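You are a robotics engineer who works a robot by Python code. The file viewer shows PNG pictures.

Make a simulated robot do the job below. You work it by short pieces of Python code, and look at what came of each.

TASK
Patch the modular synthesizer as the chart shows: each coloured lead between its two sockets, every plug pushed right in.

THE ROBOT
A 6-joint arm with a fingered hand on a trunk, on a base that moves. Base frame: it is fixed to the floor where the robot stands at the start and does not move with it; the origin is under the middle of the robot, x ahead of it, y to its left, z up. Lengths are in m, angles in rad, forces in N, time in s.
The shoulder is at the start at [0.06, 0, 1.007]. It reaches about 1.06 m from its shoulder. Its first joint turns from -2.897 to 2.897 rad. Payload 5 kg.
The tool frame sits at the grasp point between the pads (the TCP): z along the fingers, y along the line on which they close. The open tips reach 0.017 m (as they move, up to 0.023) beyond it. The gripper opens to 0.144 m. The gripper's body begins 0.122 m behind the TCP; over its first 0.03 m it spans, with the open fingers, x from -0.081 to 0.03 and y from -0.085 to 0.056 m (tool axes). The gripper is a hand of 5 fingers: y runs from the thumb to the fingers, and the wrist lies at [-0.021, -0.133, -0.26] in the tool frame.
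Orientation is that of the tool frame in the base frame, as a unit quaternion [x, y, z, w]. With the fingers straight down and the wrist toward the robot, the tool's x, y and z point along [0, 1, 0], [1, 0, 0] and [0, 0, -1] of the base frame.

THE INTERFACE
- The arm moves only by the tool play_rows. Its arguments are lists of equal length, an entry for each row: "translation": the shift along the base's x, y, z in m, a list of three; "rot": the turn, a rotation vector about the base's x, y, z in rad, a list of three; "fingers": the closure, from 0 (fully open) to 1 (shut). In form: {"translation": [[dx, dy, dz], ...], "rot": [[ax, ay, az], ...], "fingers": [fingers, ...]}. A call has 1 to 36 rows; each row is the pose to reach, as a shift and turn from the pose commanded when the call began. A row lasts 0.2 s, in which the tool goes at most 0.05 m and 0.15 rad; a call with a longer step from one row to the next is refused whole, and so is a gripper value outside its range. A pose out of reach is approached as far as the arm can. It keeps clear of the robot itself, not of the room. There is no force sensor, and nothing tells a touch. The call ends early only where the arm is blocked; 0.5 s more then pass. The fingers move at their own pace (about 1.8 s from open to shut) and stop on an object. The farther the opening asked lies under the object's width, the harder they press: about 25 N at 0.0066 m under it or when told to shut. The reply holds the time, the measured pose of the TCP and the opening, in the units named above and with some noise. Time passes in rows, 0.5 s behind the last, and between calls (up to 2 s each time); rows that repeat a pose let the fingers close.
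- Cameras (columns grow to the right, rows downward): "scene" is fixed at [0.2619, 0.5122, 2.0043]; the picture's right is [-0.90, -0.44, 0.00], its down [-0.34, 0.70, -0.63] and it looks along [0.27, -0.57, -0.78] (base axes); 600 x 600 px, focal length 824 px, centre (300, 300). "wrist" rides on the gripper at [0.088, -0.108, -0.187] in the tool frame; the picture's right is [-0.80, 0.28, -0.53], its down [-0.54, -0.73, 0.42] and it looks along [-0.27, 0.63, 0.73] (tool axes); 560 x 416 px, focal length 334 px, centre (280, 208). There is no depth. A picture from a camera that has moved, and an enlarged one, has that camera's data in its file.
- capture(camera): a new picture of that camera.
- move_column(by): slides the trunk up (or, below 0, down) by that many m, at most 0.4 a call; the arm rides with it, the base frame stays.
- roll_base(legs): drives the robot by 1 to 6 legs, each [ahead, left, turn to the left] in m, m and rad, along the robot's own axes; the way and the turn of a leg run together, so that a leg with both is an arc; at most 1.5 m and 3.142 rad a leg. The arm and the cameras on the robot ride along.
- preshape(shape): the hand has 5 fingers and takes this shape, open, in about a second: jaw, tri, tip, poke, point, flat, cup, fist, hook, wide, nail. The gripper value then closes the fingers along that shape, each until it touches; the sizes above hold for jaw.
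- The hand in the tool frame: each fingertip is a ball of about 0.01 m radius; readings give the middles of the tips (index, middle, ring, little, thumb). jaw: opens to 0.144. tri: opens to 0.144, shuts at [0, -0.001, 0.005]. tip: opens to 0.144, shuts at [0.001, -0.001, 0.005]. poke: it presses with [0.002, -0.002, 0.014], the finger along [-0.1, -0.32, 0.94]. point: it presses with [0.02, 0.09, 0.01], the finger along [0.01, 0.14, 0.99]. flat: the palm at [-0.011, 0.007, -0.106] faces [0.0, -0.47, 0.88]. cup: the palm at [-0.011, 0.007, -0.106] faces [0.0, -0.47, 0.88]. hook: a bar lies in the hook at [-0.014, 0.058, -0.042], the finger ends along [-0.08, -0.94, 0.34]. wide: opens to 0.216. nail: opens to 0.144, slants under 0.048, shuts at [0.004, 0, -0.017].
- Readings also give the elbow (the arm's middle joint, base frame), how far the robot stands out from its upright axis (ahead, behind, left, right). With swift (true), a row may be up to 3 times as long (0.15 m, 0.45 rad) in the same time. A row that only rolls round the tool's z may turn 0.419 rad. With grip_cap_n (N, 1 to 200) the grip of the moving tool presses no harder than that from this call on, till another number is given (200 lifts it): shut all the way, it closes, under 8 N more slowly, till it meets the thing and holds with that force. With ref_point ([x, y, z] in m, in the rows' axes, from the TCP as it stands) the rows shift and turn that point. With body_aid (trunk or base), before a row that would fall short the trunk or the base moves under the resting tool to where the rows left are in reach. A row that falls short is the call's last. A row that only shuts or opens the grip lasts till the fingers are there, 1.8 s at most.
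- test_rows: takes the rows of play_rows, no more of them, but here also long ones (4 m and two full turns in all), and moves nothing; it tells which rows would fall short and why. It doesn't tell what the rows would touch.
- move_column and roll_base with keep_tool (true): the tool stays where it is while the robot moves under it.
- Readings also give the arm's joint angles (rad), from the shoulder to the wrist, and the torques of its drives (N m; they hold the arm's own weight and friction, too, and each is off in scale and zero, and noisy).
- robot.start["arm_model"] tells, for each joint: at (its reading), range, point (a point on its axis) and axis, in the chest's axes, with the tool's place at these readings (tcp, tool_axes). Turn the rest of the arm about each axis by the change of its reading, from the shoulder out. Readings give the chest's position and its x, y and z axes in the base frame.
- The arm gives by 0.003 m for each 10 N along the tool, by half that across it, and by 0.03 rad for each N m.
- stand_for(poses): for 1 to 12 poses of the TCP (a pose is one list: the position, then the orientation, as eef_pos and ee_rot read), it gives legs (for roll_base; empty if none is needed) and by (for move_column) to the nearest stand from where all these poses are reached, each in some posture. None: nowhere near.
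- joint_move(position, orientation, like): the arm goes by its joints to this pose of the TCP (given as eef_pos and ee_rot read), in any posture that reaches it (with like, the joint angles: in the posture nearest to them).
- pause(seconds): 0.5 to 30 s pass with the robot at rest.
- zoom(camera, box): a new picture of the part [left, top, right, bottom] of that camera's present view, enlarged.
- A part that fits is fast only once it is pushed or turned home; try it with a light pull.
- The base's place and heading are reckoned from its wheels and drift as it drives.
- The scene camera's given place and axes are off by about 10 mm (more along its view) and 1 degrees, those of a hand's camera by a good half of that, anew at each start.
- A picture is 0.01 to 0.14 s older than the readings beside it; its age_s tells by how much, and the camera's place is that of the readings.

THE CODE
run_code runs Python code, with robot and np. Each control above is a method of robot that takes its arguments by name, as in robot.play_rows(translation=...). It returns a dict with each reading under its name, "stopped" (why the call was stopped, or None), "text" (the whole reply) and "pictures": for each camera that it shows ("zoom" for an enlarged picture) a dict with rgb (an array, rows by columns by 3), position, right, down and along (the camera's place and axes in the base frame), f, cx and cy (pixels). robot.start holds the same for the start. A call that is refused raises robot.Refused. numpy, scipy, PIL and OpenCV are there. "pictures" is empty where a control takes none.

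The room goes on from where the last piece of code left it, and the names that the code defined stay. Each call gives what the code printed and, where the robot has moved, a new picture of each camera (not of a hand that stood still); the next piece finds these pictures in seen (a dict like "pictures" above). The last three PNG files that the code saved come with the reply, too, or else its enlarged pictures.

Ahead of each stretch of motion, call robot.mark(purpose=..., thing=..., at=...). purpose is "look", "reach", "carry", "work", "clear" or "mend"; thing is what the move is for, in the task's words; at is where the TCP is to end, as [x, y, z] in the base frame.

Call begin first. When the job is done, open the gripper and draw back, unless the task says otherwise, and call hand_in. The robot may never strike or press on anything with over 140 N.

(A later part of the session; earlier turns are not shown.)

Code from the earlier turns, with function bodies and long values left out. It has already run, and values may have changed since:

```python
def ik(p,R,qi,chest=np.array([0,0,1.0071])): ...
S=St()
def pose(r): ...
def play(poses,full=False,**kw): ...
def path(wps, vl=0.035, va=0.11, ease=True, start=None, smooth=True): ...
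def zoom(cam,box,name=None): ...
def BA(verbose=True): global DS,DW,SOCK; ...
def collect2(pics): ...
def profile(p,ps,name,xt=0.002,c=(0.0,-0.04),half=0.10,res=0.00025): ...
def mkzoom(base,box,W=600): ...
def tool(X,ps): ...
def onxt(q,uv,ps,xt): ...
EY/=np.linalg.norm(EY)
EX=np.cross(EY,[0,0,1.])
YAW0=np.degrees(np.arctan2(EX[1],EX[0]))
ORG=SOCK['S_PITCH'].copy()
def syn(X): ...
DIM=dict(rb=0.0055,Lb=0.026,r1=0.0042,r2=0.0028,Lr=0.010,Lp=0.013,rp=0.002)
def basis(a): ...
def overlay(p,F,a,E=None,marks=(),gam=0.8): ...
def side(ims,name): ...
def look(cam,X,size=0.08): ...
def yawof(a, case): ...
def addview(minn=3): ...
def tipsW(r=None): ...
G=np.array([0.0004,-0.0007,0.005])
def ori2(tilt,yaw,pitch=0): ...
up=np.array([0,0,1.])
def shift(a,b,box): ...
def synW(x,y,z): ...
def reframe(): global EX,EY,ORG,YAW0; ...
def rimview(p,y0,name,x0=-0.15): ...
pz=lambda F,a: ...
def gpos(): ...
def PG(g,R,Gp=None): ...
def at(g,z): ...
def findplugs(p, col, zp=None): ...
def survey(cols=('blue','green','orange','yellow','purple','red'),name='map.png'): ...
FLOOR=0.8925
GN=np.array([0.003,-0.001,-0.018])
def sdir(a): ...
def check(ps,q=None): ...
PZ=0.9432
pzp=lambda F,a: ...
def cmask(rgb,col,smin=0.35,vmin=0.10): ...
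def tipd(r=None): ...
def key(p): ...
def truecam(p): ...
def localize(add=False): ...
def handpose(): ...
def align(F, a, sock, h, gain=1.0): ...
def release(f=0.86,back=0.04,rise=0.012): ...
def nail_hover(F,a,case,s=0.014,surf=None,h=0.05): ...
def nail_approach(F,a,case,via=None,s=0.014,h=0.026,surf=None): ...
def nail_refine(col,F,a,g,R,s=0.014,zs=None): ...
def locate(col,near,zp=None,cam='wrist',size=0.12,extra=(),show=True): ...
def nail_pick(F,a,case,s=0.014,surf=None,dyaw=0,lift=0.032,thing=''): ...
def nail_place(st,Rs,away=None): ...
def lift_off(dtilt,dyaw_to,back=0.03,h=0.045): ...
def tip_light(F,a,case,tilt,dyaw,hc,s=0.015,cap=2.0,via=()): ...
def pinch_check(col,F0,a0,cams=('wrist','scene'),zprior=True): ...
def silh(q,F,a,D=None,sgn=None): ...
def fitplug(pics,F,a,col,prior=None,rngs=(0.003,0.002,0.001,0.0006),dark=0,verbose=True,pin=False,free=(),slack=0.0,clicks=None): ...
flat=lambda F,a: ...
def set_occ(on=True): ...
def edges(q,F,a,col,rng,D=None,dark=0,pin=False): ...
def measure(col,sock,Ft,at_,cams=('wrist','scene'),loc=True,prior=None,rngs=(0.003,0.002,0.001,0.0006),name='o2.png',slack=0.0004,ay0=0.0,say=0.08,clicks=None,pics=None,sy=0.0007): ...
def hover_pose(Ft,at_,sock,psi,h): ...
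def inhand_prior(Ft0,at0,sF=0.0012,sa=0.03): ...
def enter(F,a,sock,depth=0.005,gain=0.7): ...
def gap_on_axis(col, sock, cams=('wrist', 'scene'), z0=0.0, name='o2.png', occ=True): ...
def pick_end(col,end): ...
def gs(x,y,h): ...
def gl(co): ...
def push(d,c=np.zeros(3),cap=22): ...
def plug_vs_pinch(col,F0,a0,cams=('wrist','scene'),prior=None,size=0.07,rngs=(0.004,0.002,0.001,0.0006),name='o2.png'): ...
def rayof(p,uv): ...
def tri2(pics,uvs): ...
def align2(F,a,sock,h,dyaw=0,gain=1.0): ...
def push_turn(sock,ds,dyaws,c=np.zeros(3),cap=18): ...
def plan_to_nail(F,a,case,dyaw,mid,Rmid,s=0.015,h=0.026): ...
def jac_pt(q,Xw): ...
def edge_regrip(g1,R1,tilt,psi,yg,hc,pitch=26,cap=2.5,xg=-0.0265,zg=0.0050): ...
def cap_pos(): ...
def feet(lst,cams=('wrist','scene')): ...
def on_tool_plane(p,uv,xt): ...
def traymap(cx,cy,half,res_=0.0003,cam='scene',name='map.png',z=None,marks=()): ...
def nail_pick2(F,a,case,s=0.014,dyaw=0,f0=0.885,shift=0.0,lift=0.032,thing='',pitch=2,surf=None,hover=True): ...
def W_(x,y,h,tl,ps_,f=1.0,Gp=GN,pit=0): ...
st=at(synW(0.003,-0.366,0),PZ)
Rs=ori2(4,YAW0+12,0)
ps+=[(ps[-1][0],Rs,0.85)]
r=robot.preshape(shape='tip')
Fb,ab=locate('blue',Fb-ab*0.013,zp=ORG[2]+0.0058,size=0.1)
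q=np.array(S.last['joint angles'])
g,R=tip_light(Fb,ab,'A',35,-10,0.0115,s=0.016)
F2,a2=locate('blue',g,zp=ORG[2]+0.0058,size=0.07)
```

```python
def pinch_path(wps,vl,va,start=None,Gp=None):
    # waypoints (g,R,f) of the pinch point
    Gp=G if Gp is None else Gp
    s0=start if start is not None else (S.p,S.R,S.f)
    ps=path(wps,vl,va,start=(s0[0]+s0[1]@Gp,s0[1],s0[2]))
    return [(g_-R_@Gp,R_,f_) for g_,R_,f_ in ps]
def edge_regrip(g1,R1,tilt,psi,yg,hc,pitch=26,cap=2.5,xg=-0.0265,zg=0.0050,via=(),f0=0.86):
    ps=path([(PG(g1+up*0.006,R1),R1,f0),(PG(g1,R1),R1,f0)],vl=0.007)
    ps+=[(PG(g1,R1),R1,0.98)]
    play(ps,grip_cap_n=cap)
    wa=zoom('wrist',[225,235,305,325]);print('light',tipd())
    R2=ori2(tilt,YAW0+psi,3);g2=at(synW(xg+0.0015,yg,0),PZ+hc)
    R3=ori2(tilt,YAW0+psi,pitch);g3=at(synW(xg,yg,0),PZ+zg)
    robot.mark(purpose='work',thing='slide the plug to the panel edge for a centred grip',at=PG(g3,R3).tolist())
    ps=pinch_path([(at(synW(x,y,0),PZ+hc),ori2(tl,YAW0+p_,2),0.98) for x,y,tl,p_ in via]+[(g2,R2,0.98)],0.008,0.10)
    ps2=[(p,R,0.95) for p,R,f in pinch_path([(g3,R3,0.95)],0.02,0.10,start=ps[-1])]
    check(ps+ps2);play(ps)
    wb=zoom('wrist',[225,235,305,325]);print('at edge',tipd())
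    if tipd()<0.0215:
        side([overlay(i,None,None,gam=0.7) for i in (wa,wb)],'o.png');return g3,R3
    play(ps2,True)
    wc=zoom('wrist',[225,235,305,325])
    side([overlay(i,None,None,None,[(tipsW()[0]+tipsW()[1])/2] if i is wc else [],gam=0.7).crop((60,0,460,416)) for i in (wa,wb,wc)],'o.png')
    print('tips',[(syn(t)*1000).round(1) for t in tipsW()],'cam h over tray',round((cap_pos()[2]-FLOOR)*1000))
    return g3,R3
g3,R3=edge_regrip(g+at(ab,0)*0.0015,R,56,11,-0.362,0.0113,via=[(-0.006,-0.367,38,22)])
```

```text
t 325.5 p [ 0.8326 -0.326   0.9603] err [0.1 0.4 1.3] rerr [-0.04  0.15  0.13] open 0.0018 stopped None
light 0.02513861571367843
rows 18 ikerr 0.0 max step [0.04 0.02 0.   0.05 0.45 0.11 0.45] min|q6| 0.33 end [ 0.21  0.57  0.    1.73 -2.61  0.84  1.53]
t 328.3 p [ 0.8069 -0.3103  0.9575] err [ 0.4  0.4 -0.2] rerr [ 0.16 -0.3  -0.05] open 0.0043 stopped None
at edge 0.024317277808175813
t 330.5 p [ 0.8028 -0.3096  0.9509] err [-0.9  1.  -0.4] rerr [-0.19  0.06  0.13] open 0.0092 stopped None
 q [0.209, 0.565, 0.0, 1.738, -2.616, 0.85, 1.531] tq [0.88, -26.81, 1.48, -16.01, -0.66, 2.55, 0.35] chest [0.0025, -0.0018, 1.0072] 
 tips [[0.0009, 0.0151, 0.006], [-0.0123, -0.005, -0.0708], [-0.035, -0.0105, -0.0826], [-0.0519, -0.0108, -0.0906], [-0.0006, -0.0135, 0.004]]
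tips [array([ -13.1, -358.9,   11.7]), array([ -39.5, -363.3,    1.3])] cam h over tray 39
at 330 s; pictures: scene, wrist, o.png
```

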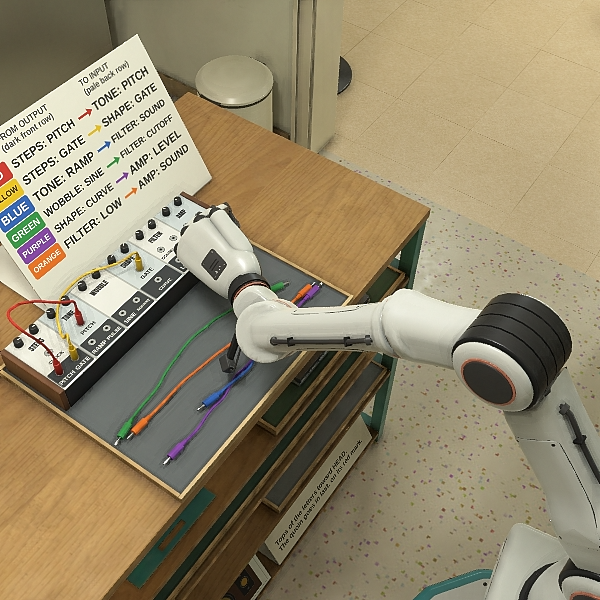

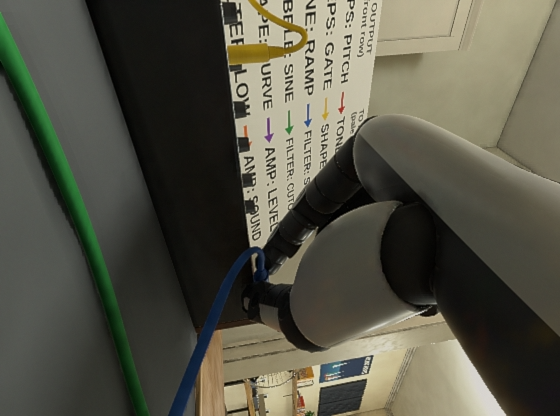

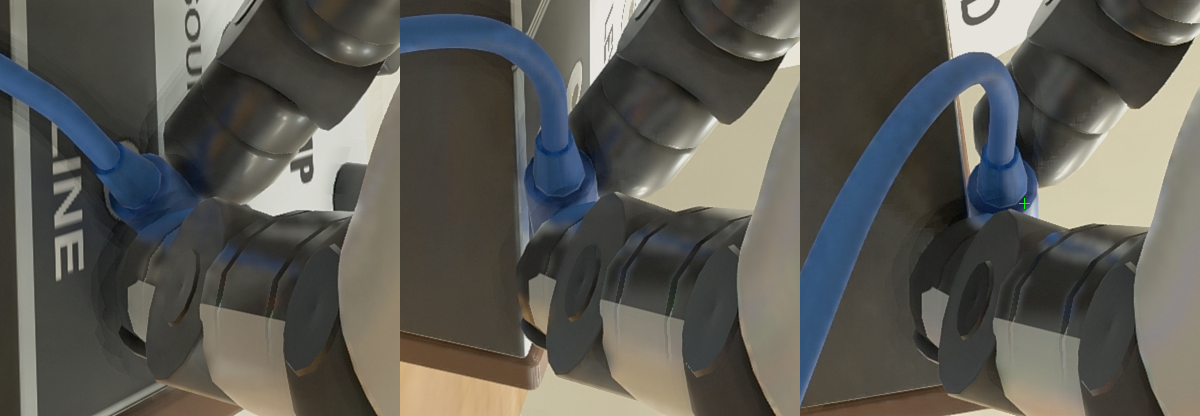

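```python
r=play([(S.p,S.R,1.0)],True,grip_cap_n=10)
at0=np.array([-0.56,0.01,0.83]);at0/=np.linalg.norm(at0);Ft0=G+at0*0.0175
Ph,Rh=hover_pose(Ft0,at0,'F_SOUND',-13,0.010)
robot.mark(purpose='carry',thing='blue lead, right plug to FILTER: SOUND',at=Ph.tolist())
Rm=ori2(50,YAW0+6,18)
r=play(path([(PG(g3+up*0.025+EY*0.006-EX*0.003,Rm),Rm,1.0)],vl=0.012),True,grip_cap_n=14)
print(tipd())
if tipd()>0.021:
    gh=Ph+Rh@G
    ps=pinch_path([(synW(0.0,-0.315,0.052),ori2(5,YAW0-4,4),1.0),(gh+up*0.004,Rh,1.0)],0.018,0.11)+[(Ph,Rh,1.0)];check(ps)
    r=play(ps,True)
    Ft,at_,F,a_=measure('blue','F_SOUND',Ft0,at0,prior=inhand_prior(Ft0,at0,sF=0.003,sa=0.08),slack=0.0003,say=0.2,sy=0.002,rngs=(0.004,0.003,0.002,0.001,0.0006))
```

```text
t 331.2 p [ 0.803  -0.3097  0.951 ] err [-0.7  0.9 -0.3] rerr [-0.19  0.06  0.13] open 0.0076 stopped None
 q [0.208, 0.565, 0.0, 1.738, -2.615, 0.85, 1.529] tq [1.24, -27.56, 1.49, -15.5, -0.66, 2.55, 0.37] chest [0.0021, -0.0005, 1.0085] 
 tips [[0.0007, 0.0127, 0.0064], [-0.012, -0.0039, -0.0782], [-0.036, -0.0083, -0.0889], [-0.052, -0.0088, -0.0964], [0.0, -0.013, 0.004]]
t 333.2 p [ 0.8022 -0.306   0.9756] err [-0.  -1.5 -1.2] rerr [-0.1  -0.18  0.12] open 0.0074 stopped None
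 q [0.197, 0.513, 0.0, 1.62, -2.093, 0.637, 1.131] tq [1.29, -28.4, 1.36, -18.44, -1.05, 1.47, 0.34] chest [0.0021, -0.0006, 1.0085] 
 tips [[0.0007, 0.0127, 0.0064], [-0.0118, -0.0019, -0.0826], [-0.0359, -0.0055, -0.0935], [-0.0519, -0.0088, -0.1005], [-0.0009, -0.0135, 0.0042]]
0.026340842811117492
rows 17 ikerr 0.0 max step [0.03 0.06 0.   0.12 0.36 0.12 0.3 ] min|q6| 0.47 end [ 0.5   1.    0.    0.6   0.36  1.16 -0.46]
t 337.5 p [ 0.8832 -0.2461  0.9875] err [ 1.3 -0.  -0. ] rerr [-0.1  -0.21 -0.09] open 0.0073 stopped None
 q [0.501, 0.981, 0.0, 0.637, 0.374, 1.133, -0.464] tq [1.0, -37.32, 1.5, -18.5, 1.19, -0.82, 0.11] chest [0.0023, -0.0002, 1.0087] 
 tips [[0.0019, 0.0128, 0.0059], [-0.0119, -0.0025, -0.0836], [-0.0359, -0.0055, -0.0935], [-0.0519, -0.0088, -0.1005], [-0.0009, -0.0135, 0.0042]]
sockets seen ['PULSE', 'SINE', 'SQUARE', 'HIGH', 'LOW', 'CURVE']
dv mrad/mm [ 0.5  0.9 -0.6  0.9 -0.2  0.4] rms 0.09
blue F [ 0.8844 -0.2417  0.9615] a [ 0.0497 -0.0262 -0.9984] n [13, 30] mad 0.24 sd mm [0.48 0.33 0.57] deg [0.9 0.3] {} [[-0.1  0.  -0.1]]
tool F [-0.0099 -0.0011  0.0246] a [-0.5623  0.061   0.8247] in-hand angle 55.7 pinch from front 21.9 offset [ 2.  -1.7  1.5]
tip-socket mm (syn) [2.63 1.18 5.38] tilt deg [ 3.  -1.1]
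at 338 s; pictures: scene, wrist, o2.png
```

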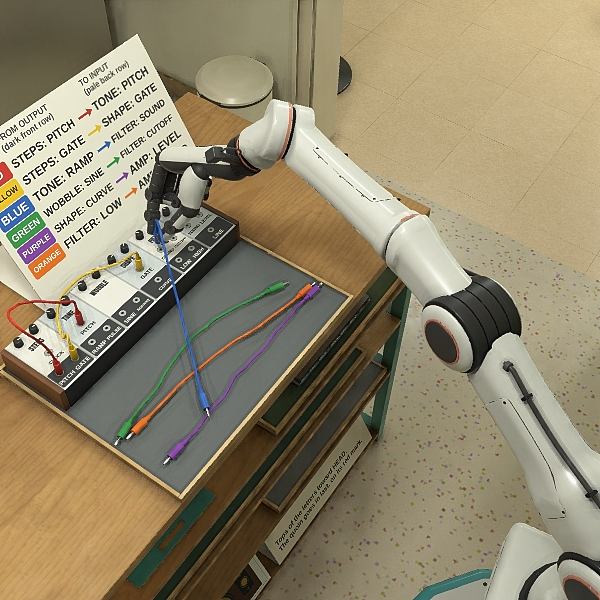

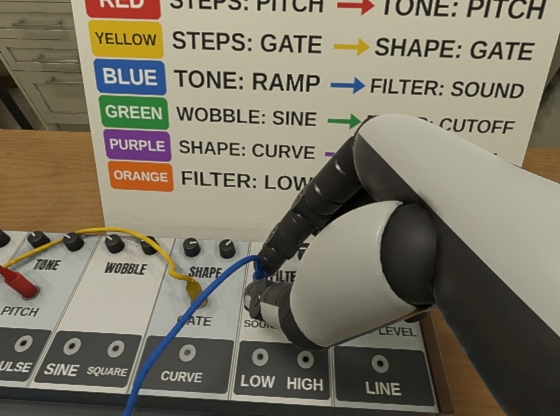

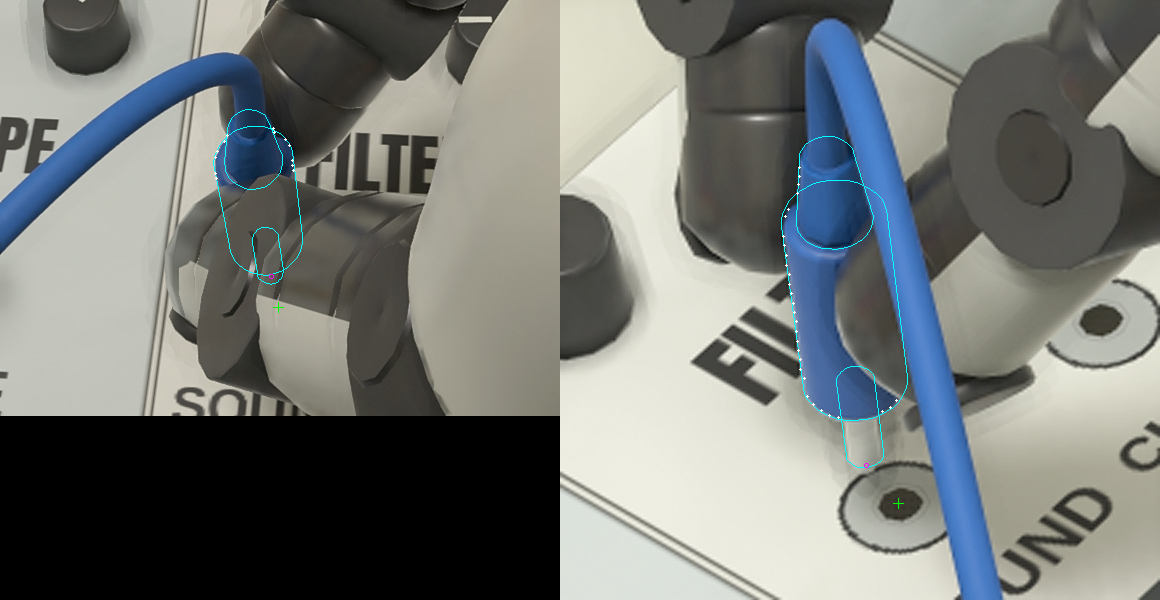

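```python
def approach_hole(col,sock,Ft,at_,F,a,h=0.0025,gain=0.8,dyaw=0,**kw):
    P_,R_=align2(F,a,sock,h,dyaw,gain)
    robot.mark(purpose='work',thing=col+' plug into '+sock,at=(P_-up*0.017).tolist())
    hh=(F+a*DIM['Lp'])[2]-SOCK[sock][2]-h
    ps=path([(P_+up*max(0.0008,hh*0.35),R_,1.0)],vl=0.004,va=0.08,ease=False)+[(P_,R_,1.0)]
    play(ps,True)
    kw.setdefault('slack',0.0003)
    return measure(col,sock,Ft,at_,prior=inhand_prior(Ft,at_,sF=0.002,sa=0.06),say=0.2,sy=0.002,**kw)
Ft,at_,F,a_=approach_hole('blue','F_SOUND',Ft,at_,F,a_)
```

```text
t 338.4 p [ 0.8827 -0.2467  0.9852] err [2.  1.  0.6] rerr [-0.07 -0.19 -0.2 ] open 0.0073 stopped None
 q [0.503, 1.052, 0.0, 0.501, 0.298, 1.237, -0.421] tq [0.74, -37.71, 1.53, -18.82, 1.27, -0.85, 0.05] chest [0.0023, -0.0003, 1.0087] 
 tips [[0.0019, 0.0128, 0.0059], [-0.0119, -0.0025, -0.0836], [-0.0359, -0.0055, -0.0935], [-0.0519, -0.0088, -0.1005], [-0.0009, -0.0135, 0.0042]]
sockets seen ['PULSE', 'SINE', 'SQUARE', 'LOW', 'CURVE']
dv mrad/mm [-0.1  0.2  0.3 -0.5  0.3  0.7] rms 0.17
blue F [ 0.8827 -0.2424  0.9588] a [ 0.0082 -0.0091 -0.9999] n [12, 31] mad 0.22 sd mm [0.46 0.32 0.55] deg [0.8 0.4] {} [[-0.1 -0.  -0. ]]
tool F [-0.0116 -0.0003  0.0232] a [-0.567   0.0622  0.8214] in-hand angle 55.4 pinch from front 21.8 offset [ 0.4 -0.9  0.3]
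tip-socket mm (syn) [0.39 0.47 2.66] tilt deg [ 0.5 -0.4]
at 338 s; pictures: scene, wrist, o2.png
```

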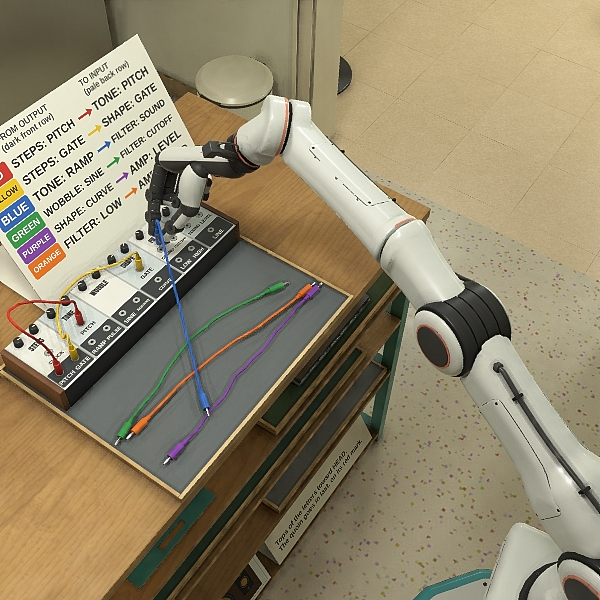

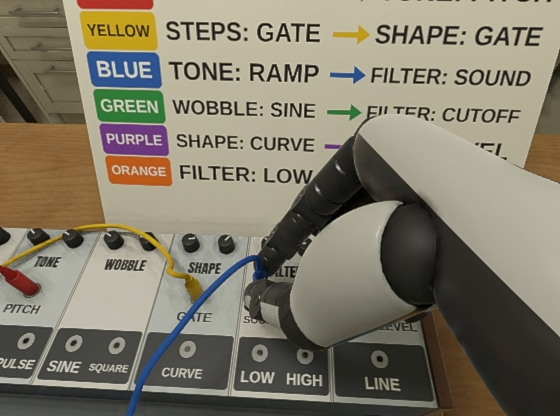

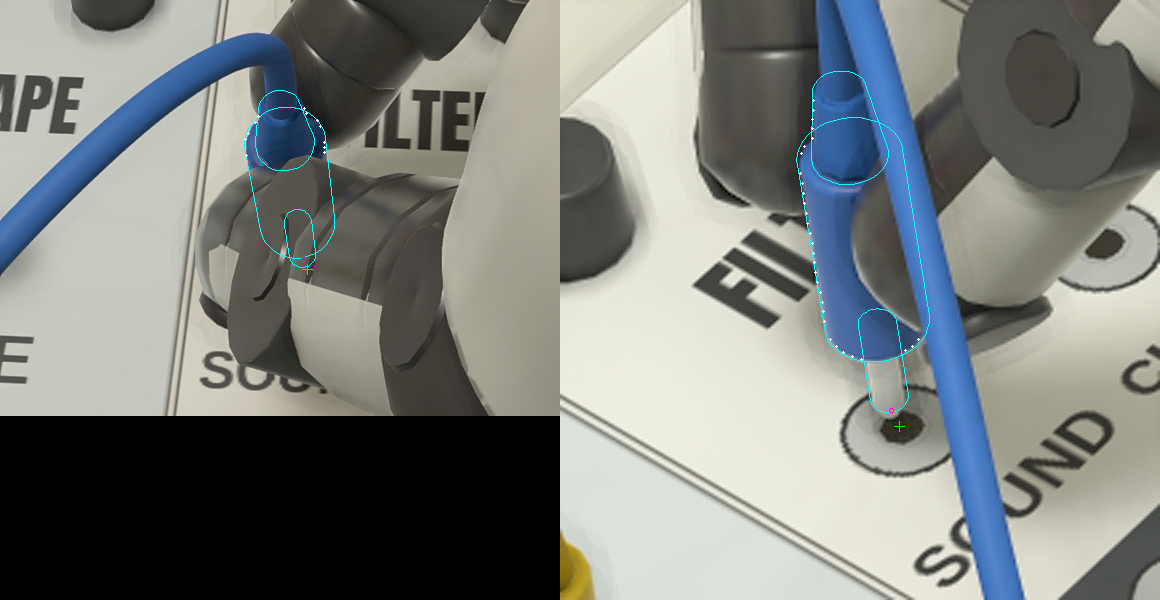

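```python
def insert_home(col,sock,Ft,at_,F,a,deep=0.008,over=0.0105,dyaw=0,cams=('wrist','scene'),slack=0.0003,cap=20):
    tip=F+a*DIM['Lp'];e=SOCK[sock]-tip;h=-e[2];c=at(e,0)
    p0=S.p.copy()
    ds=[d for d in (h-0.0015,h+0.0003,h+0.0025,h+0.005,h+deep) if d>0.0002]
    play([(p0+c-up*d,S.R,1.0) for d in ds],True)
    Ft,at_,F,a=measure(col,sock,Ft,at_,prior=inhand_prior(Ft,at_,sF=0.002,sa=0.06),say=0.2,sy=0.002,cams=cams,slack=slack,name='o.png')
    dep=SOCK[sock][2]-(F+a*DIM['Lp'])[2];tl=np.degrees(np.arccos(-a[2]))
    if dep<0.0052 or tl>4.5: print('STOP: depth',dep,'tilt',tl);return Ft,at_,F,a,False
    lean=at(-a,0)*0.012  # bring the pinch back over the axis
    D=DIM['Lp']+0.0007-dep+over;n=int(np.ceil(D/0.003))
    push_turn(sock,[D*(i+1)/n for i in range(n)],[dyaw*min(1,(i+1)/3) for i in range(n)],c=-lean,cap=cap)
    gap_on_axis(col,sock,cams=cams,z0=-0.0003);print('tipd',tipd())
    return Ft,at_,F,a,True
Ft,at_,F,a_,ok=insert_home('blue','F_SOUND',Ft,at_,F,a_)
```

```text
t 339.6 p [ 0.8802 -0.2475  0.9757] err [-0.1  0.6  1.8] rerr [-0.01 -0.33 -0.07] open 0.0072 stopped None
 q [0.504, 1.033, 0.0, 0.559, 0.328, 1.201, -0.438] tq [0.93, -34.53, 1.67, -16.61, 0.83, -0.54, -0.06] chest [0.0021, -0.0003, 1.0088] 
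 tips [[0.0019, 0.0128, 0.0059], [-0.0119, -0.0025, -0.0836], [-0.0359, -0.0055, -0.0935], [-0.0519, -0.0088, -0.1005], [0.0, -0.0128, 0.004]]
sockets seen ['PULSE', 'SINE', 'SQUARE', 'LINE', 'LOW', 'CURVE']
dv mrad/mm [-0.8  0.4  0.4  0.1  0.4 -0.7] rms 0.14
blue F [ 0.8815 -0.243   0.9507] a [ 0.0308 -0.0274 -0.9991] n [12, 30] mad 0.17 sd mm [0.42 0.29 0.53] deg [0.8 0.3] {} [[-0.  0. -0.]]
tool F [-0.0101  0.0016  0.0236] a [-0.5743  0.0886  0.8139] in-hand angle 54.8 pinch from front 21.4 offset [1.8 0.4 1.2]
tip-socket mm (syn) [-0.37 -0.53 -5.42] tilt deg [ 2.  -1.3]
t 341.4 p [ 0.8813 -0.2484  0.9646] err [ 0.7  0.  10.5] rerr [-0.04 -0.88 -0.23] open 0.0083 stopped None
 q [0.506, 1.028, 0.0, 0.6, 0.363, 1.159, -0.457] tq [1.04, -23.8, 1.39, -9.35, -0.98, -0.57, -0.63] chest [0.0012, -0.0006, 1.0079] 
 tips [[0.0024, 0.0119, 0.0049], [-0.0119, -0.0025, -0.0836], [-0.0359, -0.0055, -0.0935], [-0.0519, -0.0088, -0.1005], [0.0014, -0.0121, 0.0038]]
sockets seen ['SINE', 'SQUARE', 'LINE', 'LOW', 'CURVE']
dv mrad/mm [0.2 0.7 0.5 0.1 0.1 0.6] rms 0.14
blue F_SOUND gap mm -0.94 tilt [0.1 0. ] n [15, 30]
tipd 0.024045997587956298
at 341 s; pictures: scene, wrist, o.png, o2.png
```

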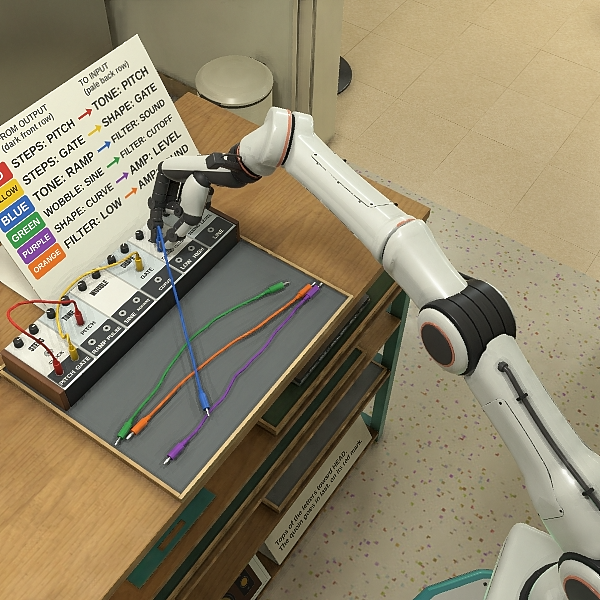

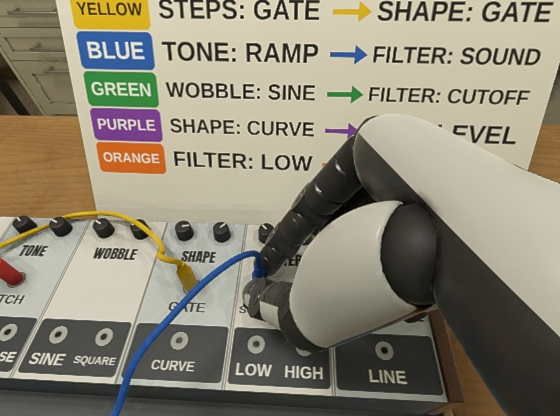

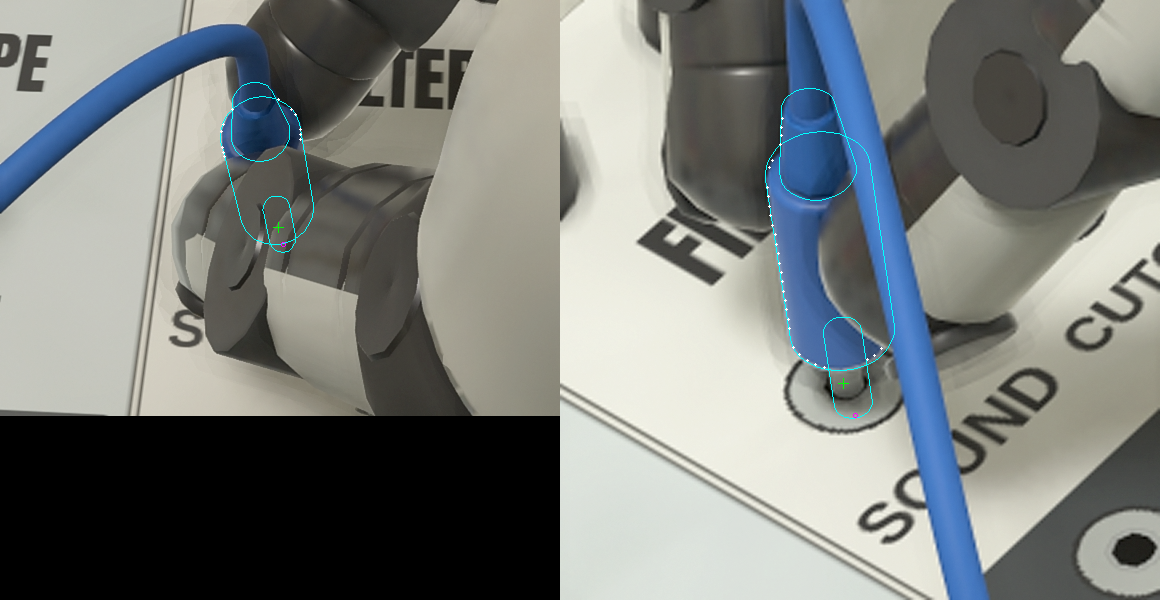

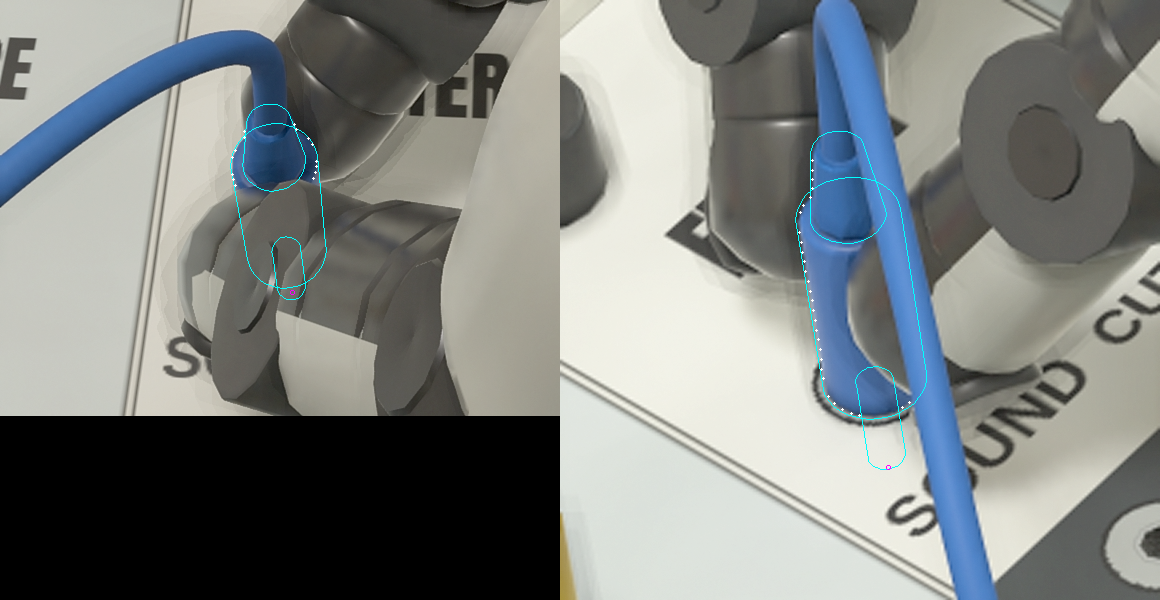

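```python
def pull_check(col,sock,cams=('wrist','scene'),extra=0.0035):
    ez=pose(S.last)[0][2]-S.p[2];D=max(ez,0)+extra;p0=S.p.copy()
    play([(p0+up*D*k_,S.R,1.0) for k_ in (0.33,0.66,0.9,1.0)],True,grip_cap_n=15)
    return gap_on_axis(col,sock,cams=cams,z0=-0.0003,name='o.png')
pull_check('blue','F_SOUND')
PL=survey(cols=('blue',),name='tmp.png')
traymap(-0.16,-0.13,0.12)
```

```text
t 342.5 p [ 0.8817 -0.2477  0.9677] err [ 1.1  0.7 -0.4] rerr [-0.13 -0.1  -0.18] open 0.0075 stopped None
 q [0.503, 1.044, 0.0, 0.557, 0.33, 1.192, -0.44] tq [1.4, -39.09, 1.58, -19.53, 1.36, -0.95, 0.17] chest [0.0019, -0.0002, 1.0077] 
 tips [[0.0015, 0.0127, 0.0044], [-0.0119, -0.0025, -0.0836], [-0.0359, -0.0055, -0.0935], [-0.0519, -0.0088, -0.1005], [-0.0007, -0.0128, 0.0032]]
sockets seen ['SINE', 'SQUARE', 'LINE', 'LOW', 'CURVE']
dv mrad/mm [-0.6 -0.4 -0.  -0.7  0.8  0.5] rms 0.18
blue F_SOUND gap mm -0.94 tilt [-0.3 -0.1] n [15, 29]
blue centre [-191.5 -105.4] dir 144.2 n 56
at 342 s; pictures: scene, wrist, o.png, tmp.png, map.png
```

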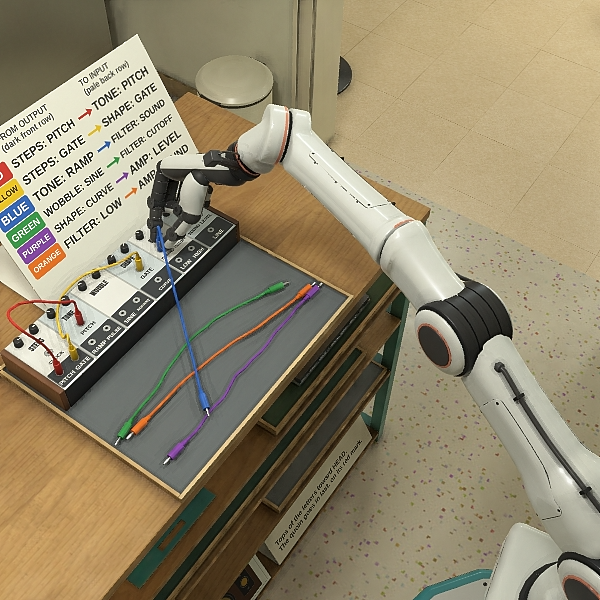

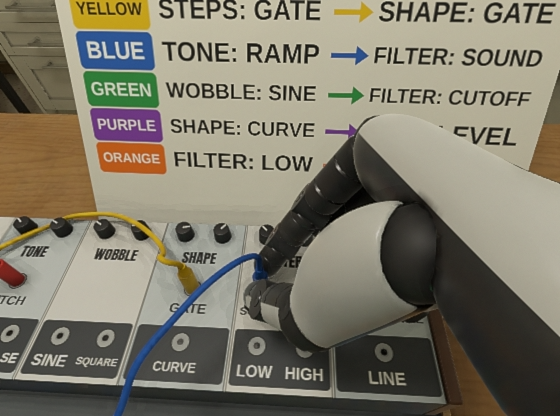

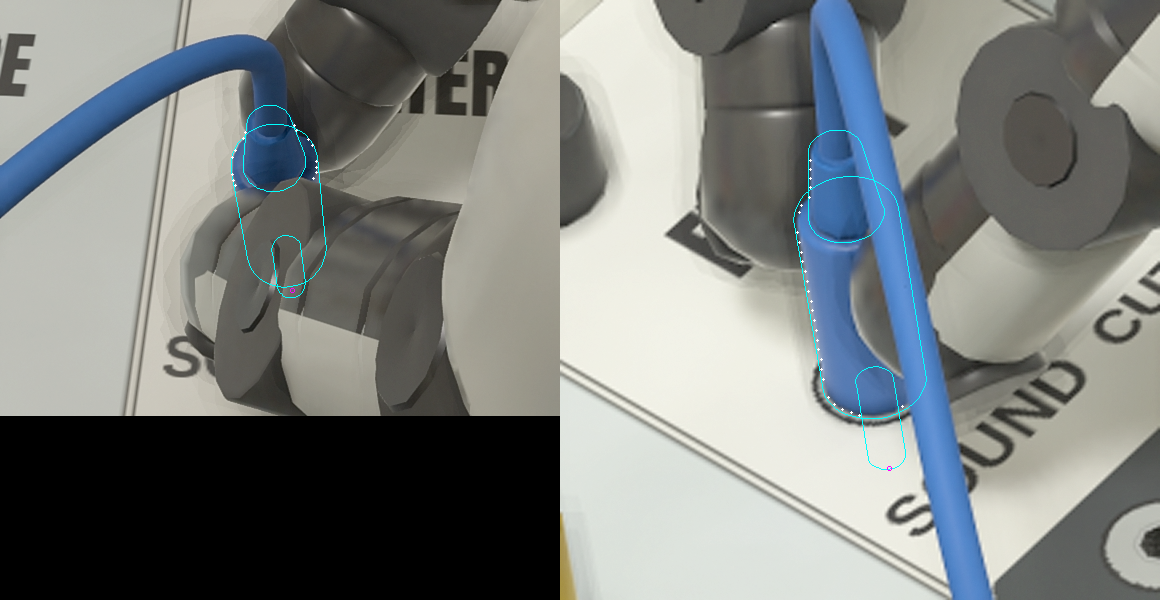

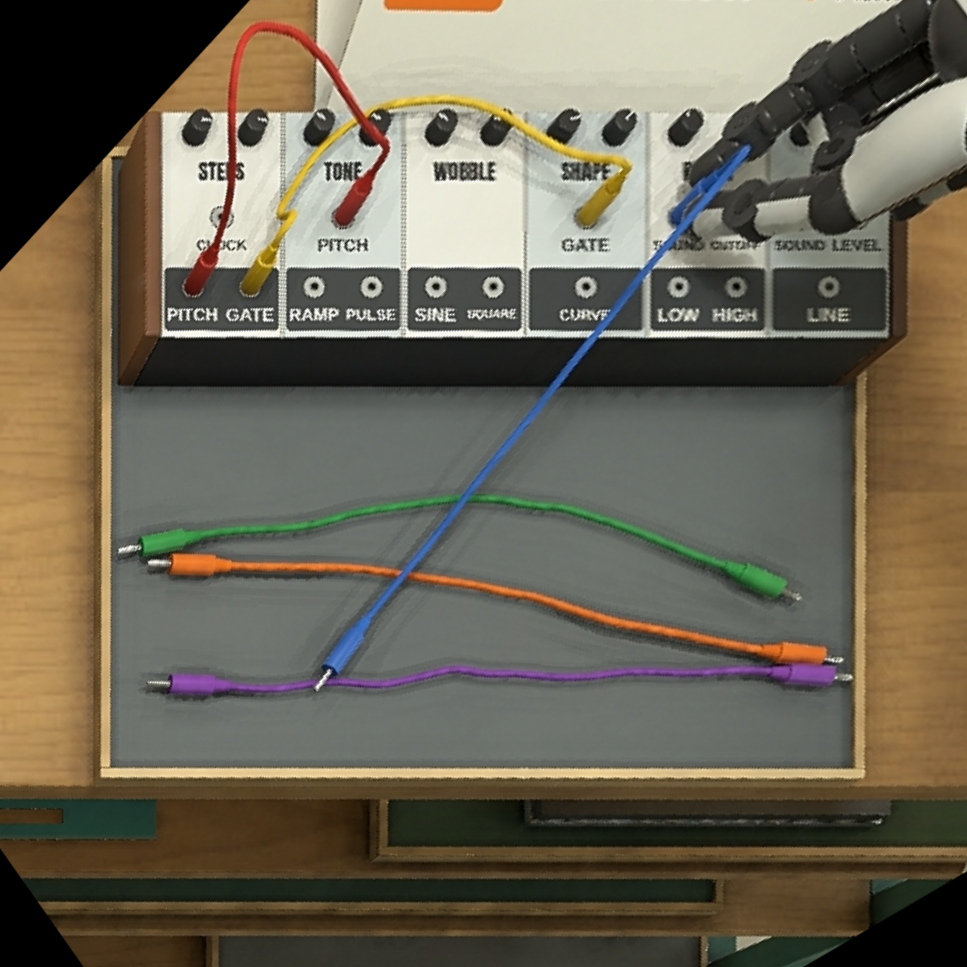

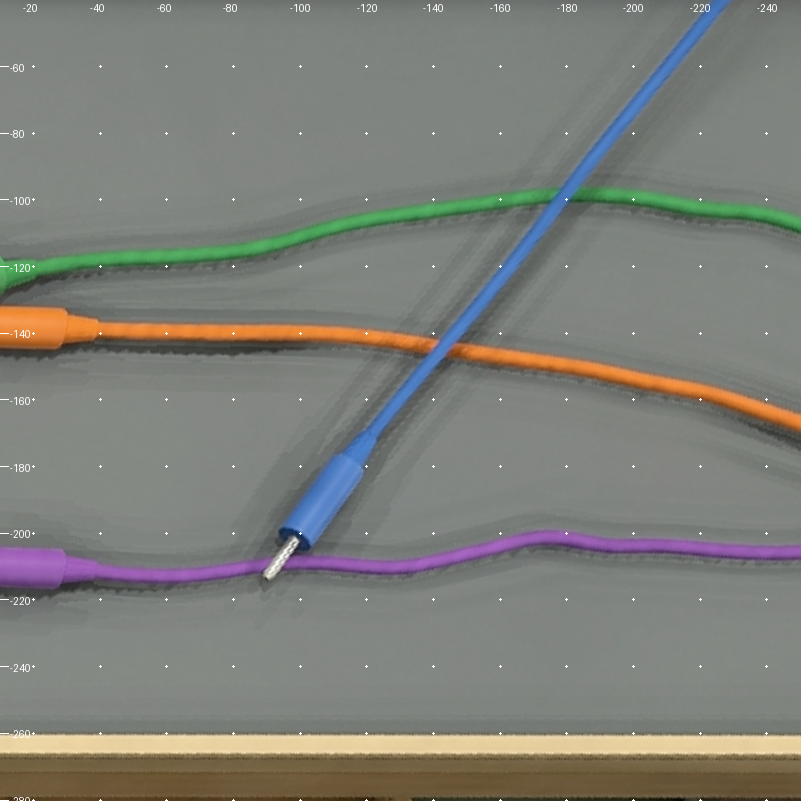

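```python
Fb,ab=PL['blue'][0]
g,R=plan_to_nail(Fb,ab,'B',13,None,None,s=0.016)
ps=[(S.p-up*0.002,S.R,1.0),(S.p-up*0.002,S.R,0.86)]
Ra=ori2(-28,YAW0-10);Rb=ori2(-8,YAW0+25)
wp=[(synW(0.036,-0.298,0.032),S.R,0.86),(synW(0.015,-0.310,0.058),Ra,0.86),(synW(-0.06,-0.28,0.07),ori2(-18,YAW0+4),0.7),(synW(-0.15,-0.17,0.045),Rb,0.4)]
ps+=pinch_path(wp,0.024,0.11,start=ps[-1]);q=check(ps)
ps2=path([(PG(g+up*0.025,R,GN),R,0.87),(PG(g,R,GN),R,0.87)],vl=0.014,va=0.10,start=(ps[-1][0],ps[-1][1],0.0))
ps2=[(p_,R_,min(0.87,max(f_,(i+1)*0.125))) for i,(p_,R_,f_) in enumerate(ps2)];q=check(ps2,q)
robot.mark(purpose='clear',thing='blue plug in FILTER: SOUND',at=ps[-1][0].tolist())
play(ps,True)
robot.mark(purpose='reach',thing='blue lead, free plug',at=PG(at(g,FLOOR+0.0105),R,GN).tolist())
r=robot.preshape(shape='nail');S.f=0.0;S.last=r
play(ps2,True)
Fb,ab=locate('blue',Fb-ab*0.013,size=0.08)
print([(syn(t_)*1000).round(1) for t_ in tipsW()],tipd())
```

```text
rows 16 ikerr 0.0 max step [0.03 0.11 0.   0.13 0.03 0.04 0.09] min|q6| 1.07 end [ 0.36  0.39  0.    1.45  0.32  1.07 -1.17]
rows 12 ikerr 0.0 max step [0.01 0.03 0.   0.02 0.02 0.04 0.1 ] min|q6| 1.07 end [ 0.28  0.51  0.    1.49  0.37  1.27 -1.99]
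t 347.0 p [ 0.7114 -0.1073  0.9927] err [0.1 0.1 0.7] rerr [-0.07  0.07 -0.26] open 0.0858 stopped None
 q [0.353, 0.384, 0.0, 1.457, 0.314, 1.065, -1.161] tq [1.42, -25.32, 1.44, -18.47, 1.12, -0.21, 0.13] chest [0.0014, 0.0003, 1.0079] 
 tips [[0.0007, 0.053, 0.0056], [-0.0118, -0.0069, -0.067], [-0.0348, -0.01, -0.0781], [-0.0514, -0.0121, -0.0883], [0.0004, -0.0535, 0.005]]
t 351.6 p [ 0.6846 -0.039   0.8994] err [ 0.7  0.4 -1.1] rerr [-0.14 -0.08 -0.09] open 0.0195 stopped None
 q [0.279, 0.506, 0.0, 1.501, 0.375, 1.257, -1.995] tq [1.68, -26.07, 1.49, -16.7, 1.29, 1.18, 0.16] chest [0.0014, -0.0003, 1.0084] 
 tips [[0.0042, 0.0192, -0.0166], [-0.0118, -0.0069, -0.067], [-0.0348, -0.01, -0.0781], [-0.0505, -0.0118, -0.0879], [0.0031, -0.0215, -0.017]]
blue centre [-190.8 -105.3  -44.2] dir [148.3  -0.2] n 41
[array([-181.7,  -87.6,  -26.2]), array([-196.5, -125.5,  -25.7])] 0.04071682698835949
at 352 s; pictures: scene, wrist, o.png
```

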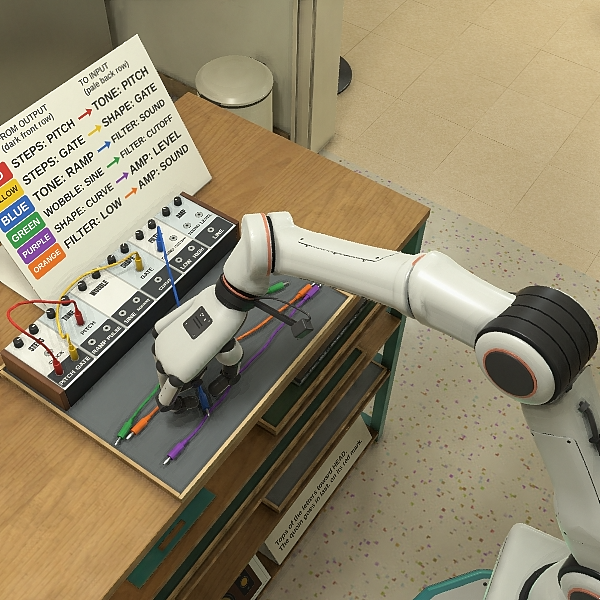

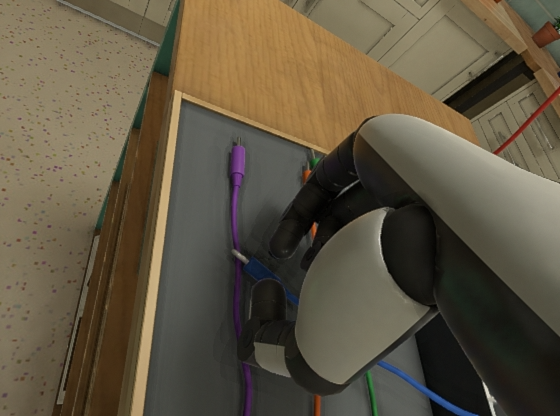

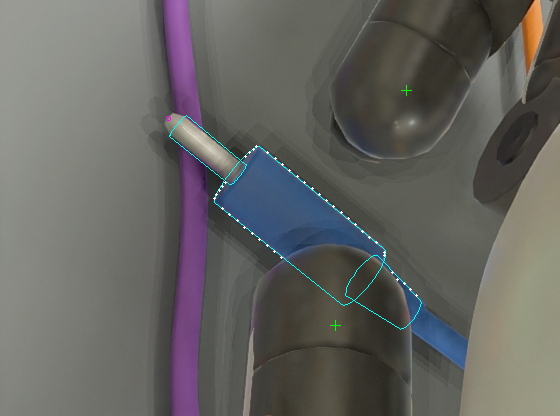

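```python
ok=nail_pick2(Fb,ab,'B',s=0.015,dyaw=9,f0=0.875,thing='blue lead, second plug',hover=False)
if ok:
    st=at(synW(-0.002,-0.112,0),PZ);Rs=ori2(-3,YAW0-12,0);R1=ori2(0,YAW0+30)
    robot.mark(purpose='carry',thing='blue lead, second plug: to the panel for a pin-down grip',at=PG(st+up*0.0118,Rs,GN).tolist())
    ps=path([(PG(synW(-0.125,-0.10,0.030),R1,GN),R1,1),(PG(synW(-0.04,-0.108,0.042),ori2(-2,YAW0-4),GN),ori2(-2,YAW0-4),1),(PG(st+up*0.026,Rs,GN),Rs,1)],vl=0.02,va=0.11);check(ps)
    play(ps,True);print(tipd())
    w=look('wrist',st+up*0.02,0.16);sc=zoom('scene',[20,190,260,430])
    side([overlay(i,None,None,None,gam=0.7) for i in (w,sc)],'o2.png')
```

```text
rows 4 ikerr 0.0 max step [0.01 0.02 0.   0.01 0.05 0.01 0.05] min|q6| 1.24 end [ 0.29  0.53  0.    1.52  0.43  1.24 -2.05]
t 352.7 p [ 0.6844 -0.0382  0.887 ] err [ 0.1 -0.2  2. ] rerr [-0.18  0.13 -0.31] open 0.0195 stopped None
[array([-182.2,  -87.3,  -37.9]), array([-197. , -125.2,  -38.8])]
t 353.4 p [ 0.6856 -0.0365  0.8862] err [1.3 1.5 1.2] rerr [-0.07  0.1  -0.31] open 0.0083 stopped None
t 354.8 p [ 0.6837 -0.0373  0.9159] err [-0.6  0.7 -1.1] rerr [-0.21  0.02 -0.32] open 0.0046 stopped None
 q [0.29, 0.487, 0.0, 1.496, 0.389, 1.29, -2.012] tq [1.32, -26.32, 1.62, -16.44, 1.45, 1.22, 0.15] chest [0.0013, -0.0004, 1.0084] 
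 tips [[0.0047, 0.0112, -0.0162], [-0.0116, -0.0034, -0.082], [-0.0346, -0.0073, -0.0902], [-0.0522, -0.0089, -0.0977], [0.0021, -0.0138, -0.0178]]
tips 0.02518571023417843
rows 16 ikerr 0.0 max step [0.02 0.06 0.   0.07 0.12 0.08 0.19] min|q6| 0.76 end [ 0.09  0.71  0.    1.05 -0.4   0.87  0.14]
t 358.6 p [ 0.866  -0.0721  0.9498] err [ 0.6  0.8 -1.3] rerr [-0.12 -0.01 -0.1 ] open 0.0045 stopped None
 q [0.087, 0.705, 0.0, 1.063, -0.403, 0.864, 0.152] tq [1.25, -33.32, 1.31, -19.34, -0.38, -2.32, 0.22] chest [0.0018, -0.0002, 1.0084] 
 tips [[0.0047, 0.0112, -0.0162], [-0.0116, -0.0034, -0.082], [-0.0351, -0.0069, -0.0906], [-0.0522, -0.0089, -0.0977], [0.0021, -0.0138, -0.0178]]
0.02518571023417843
at 359 s; pictures: scene, wrist, o.png, o2.png
```

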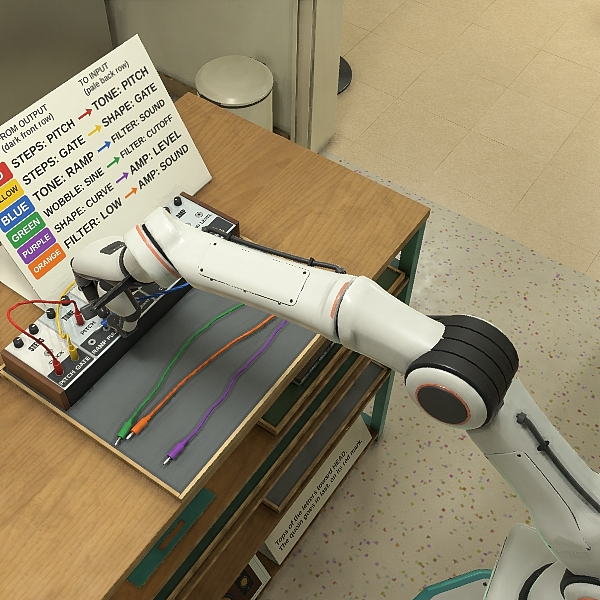

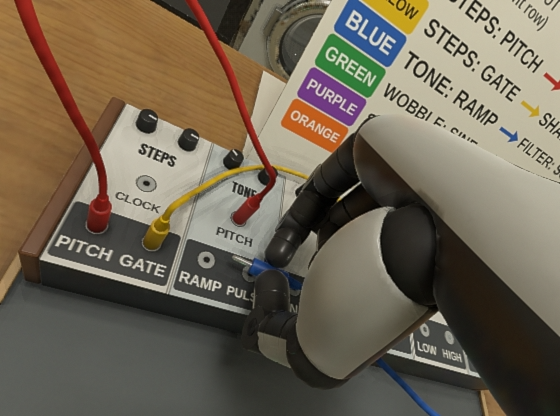

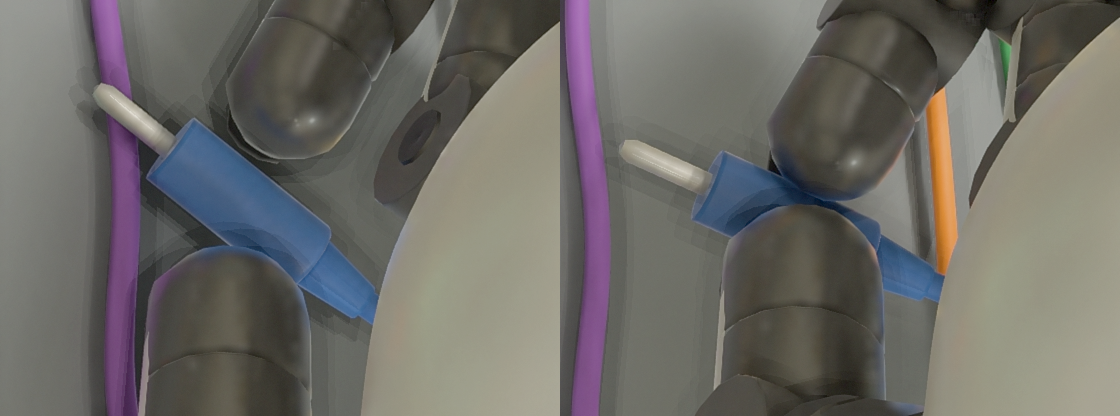

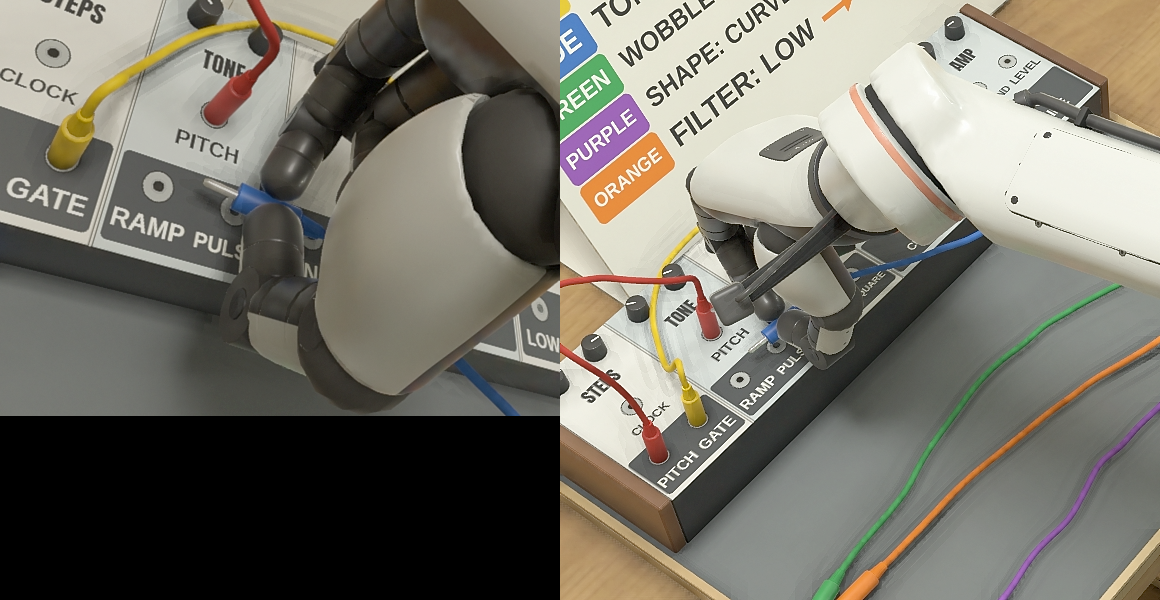

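```python
st=at(synW(-0.001,-0.113,0),PZ)
ps=path([(PG(st+up*0.0124,Rs,GN),Rs,1.0)],vl=0.008);ps+=[(ps[-1][0],Rs,0.85)]
play(ps,True)
Fb,ab=locate('blue',st,zp=ORG[2]+0.0058,size=0.08)
print('rel yaw B',yawof(ab,'B')-YAW0,[(syn(t_)*1000).round(1) for t_ in tipsW()])
```

```text
t 361.0 p [ 0.8664 -0.0741  0.9365] err [ 0.1 -0.  -1. ] rerr [-0.06 -0.11 -0.01] open 0.0222 stopped None
 q [0.091, 0.712, 0.0, 1.082, -0.396, 0.829, 0.164] tq [0.97, -33.11, 1.48, -18.92, -0.41, -2.25, 0.21] chest [0.0018, -0.0002, 1.0084] 
 tips [[0.0044, 0.0222, -0.0158], [-0.0115, -0.0062, -0.0684], [-0.0345, -0.0085, -0.079], [-0.0525, -0.011, -0.0878], [0.003, -0.0228, -0.0181]]
blue centre [  -1.7 -109.9    5.8] dir [34.4  0. ] n 40
rel yaw B -55.62723154448767 [array([  22.1, -116.3,   10.4]), array([ -22.2, -108.5,   12.6])]
at 361 s; pictures: scene, wrist, o.png
```

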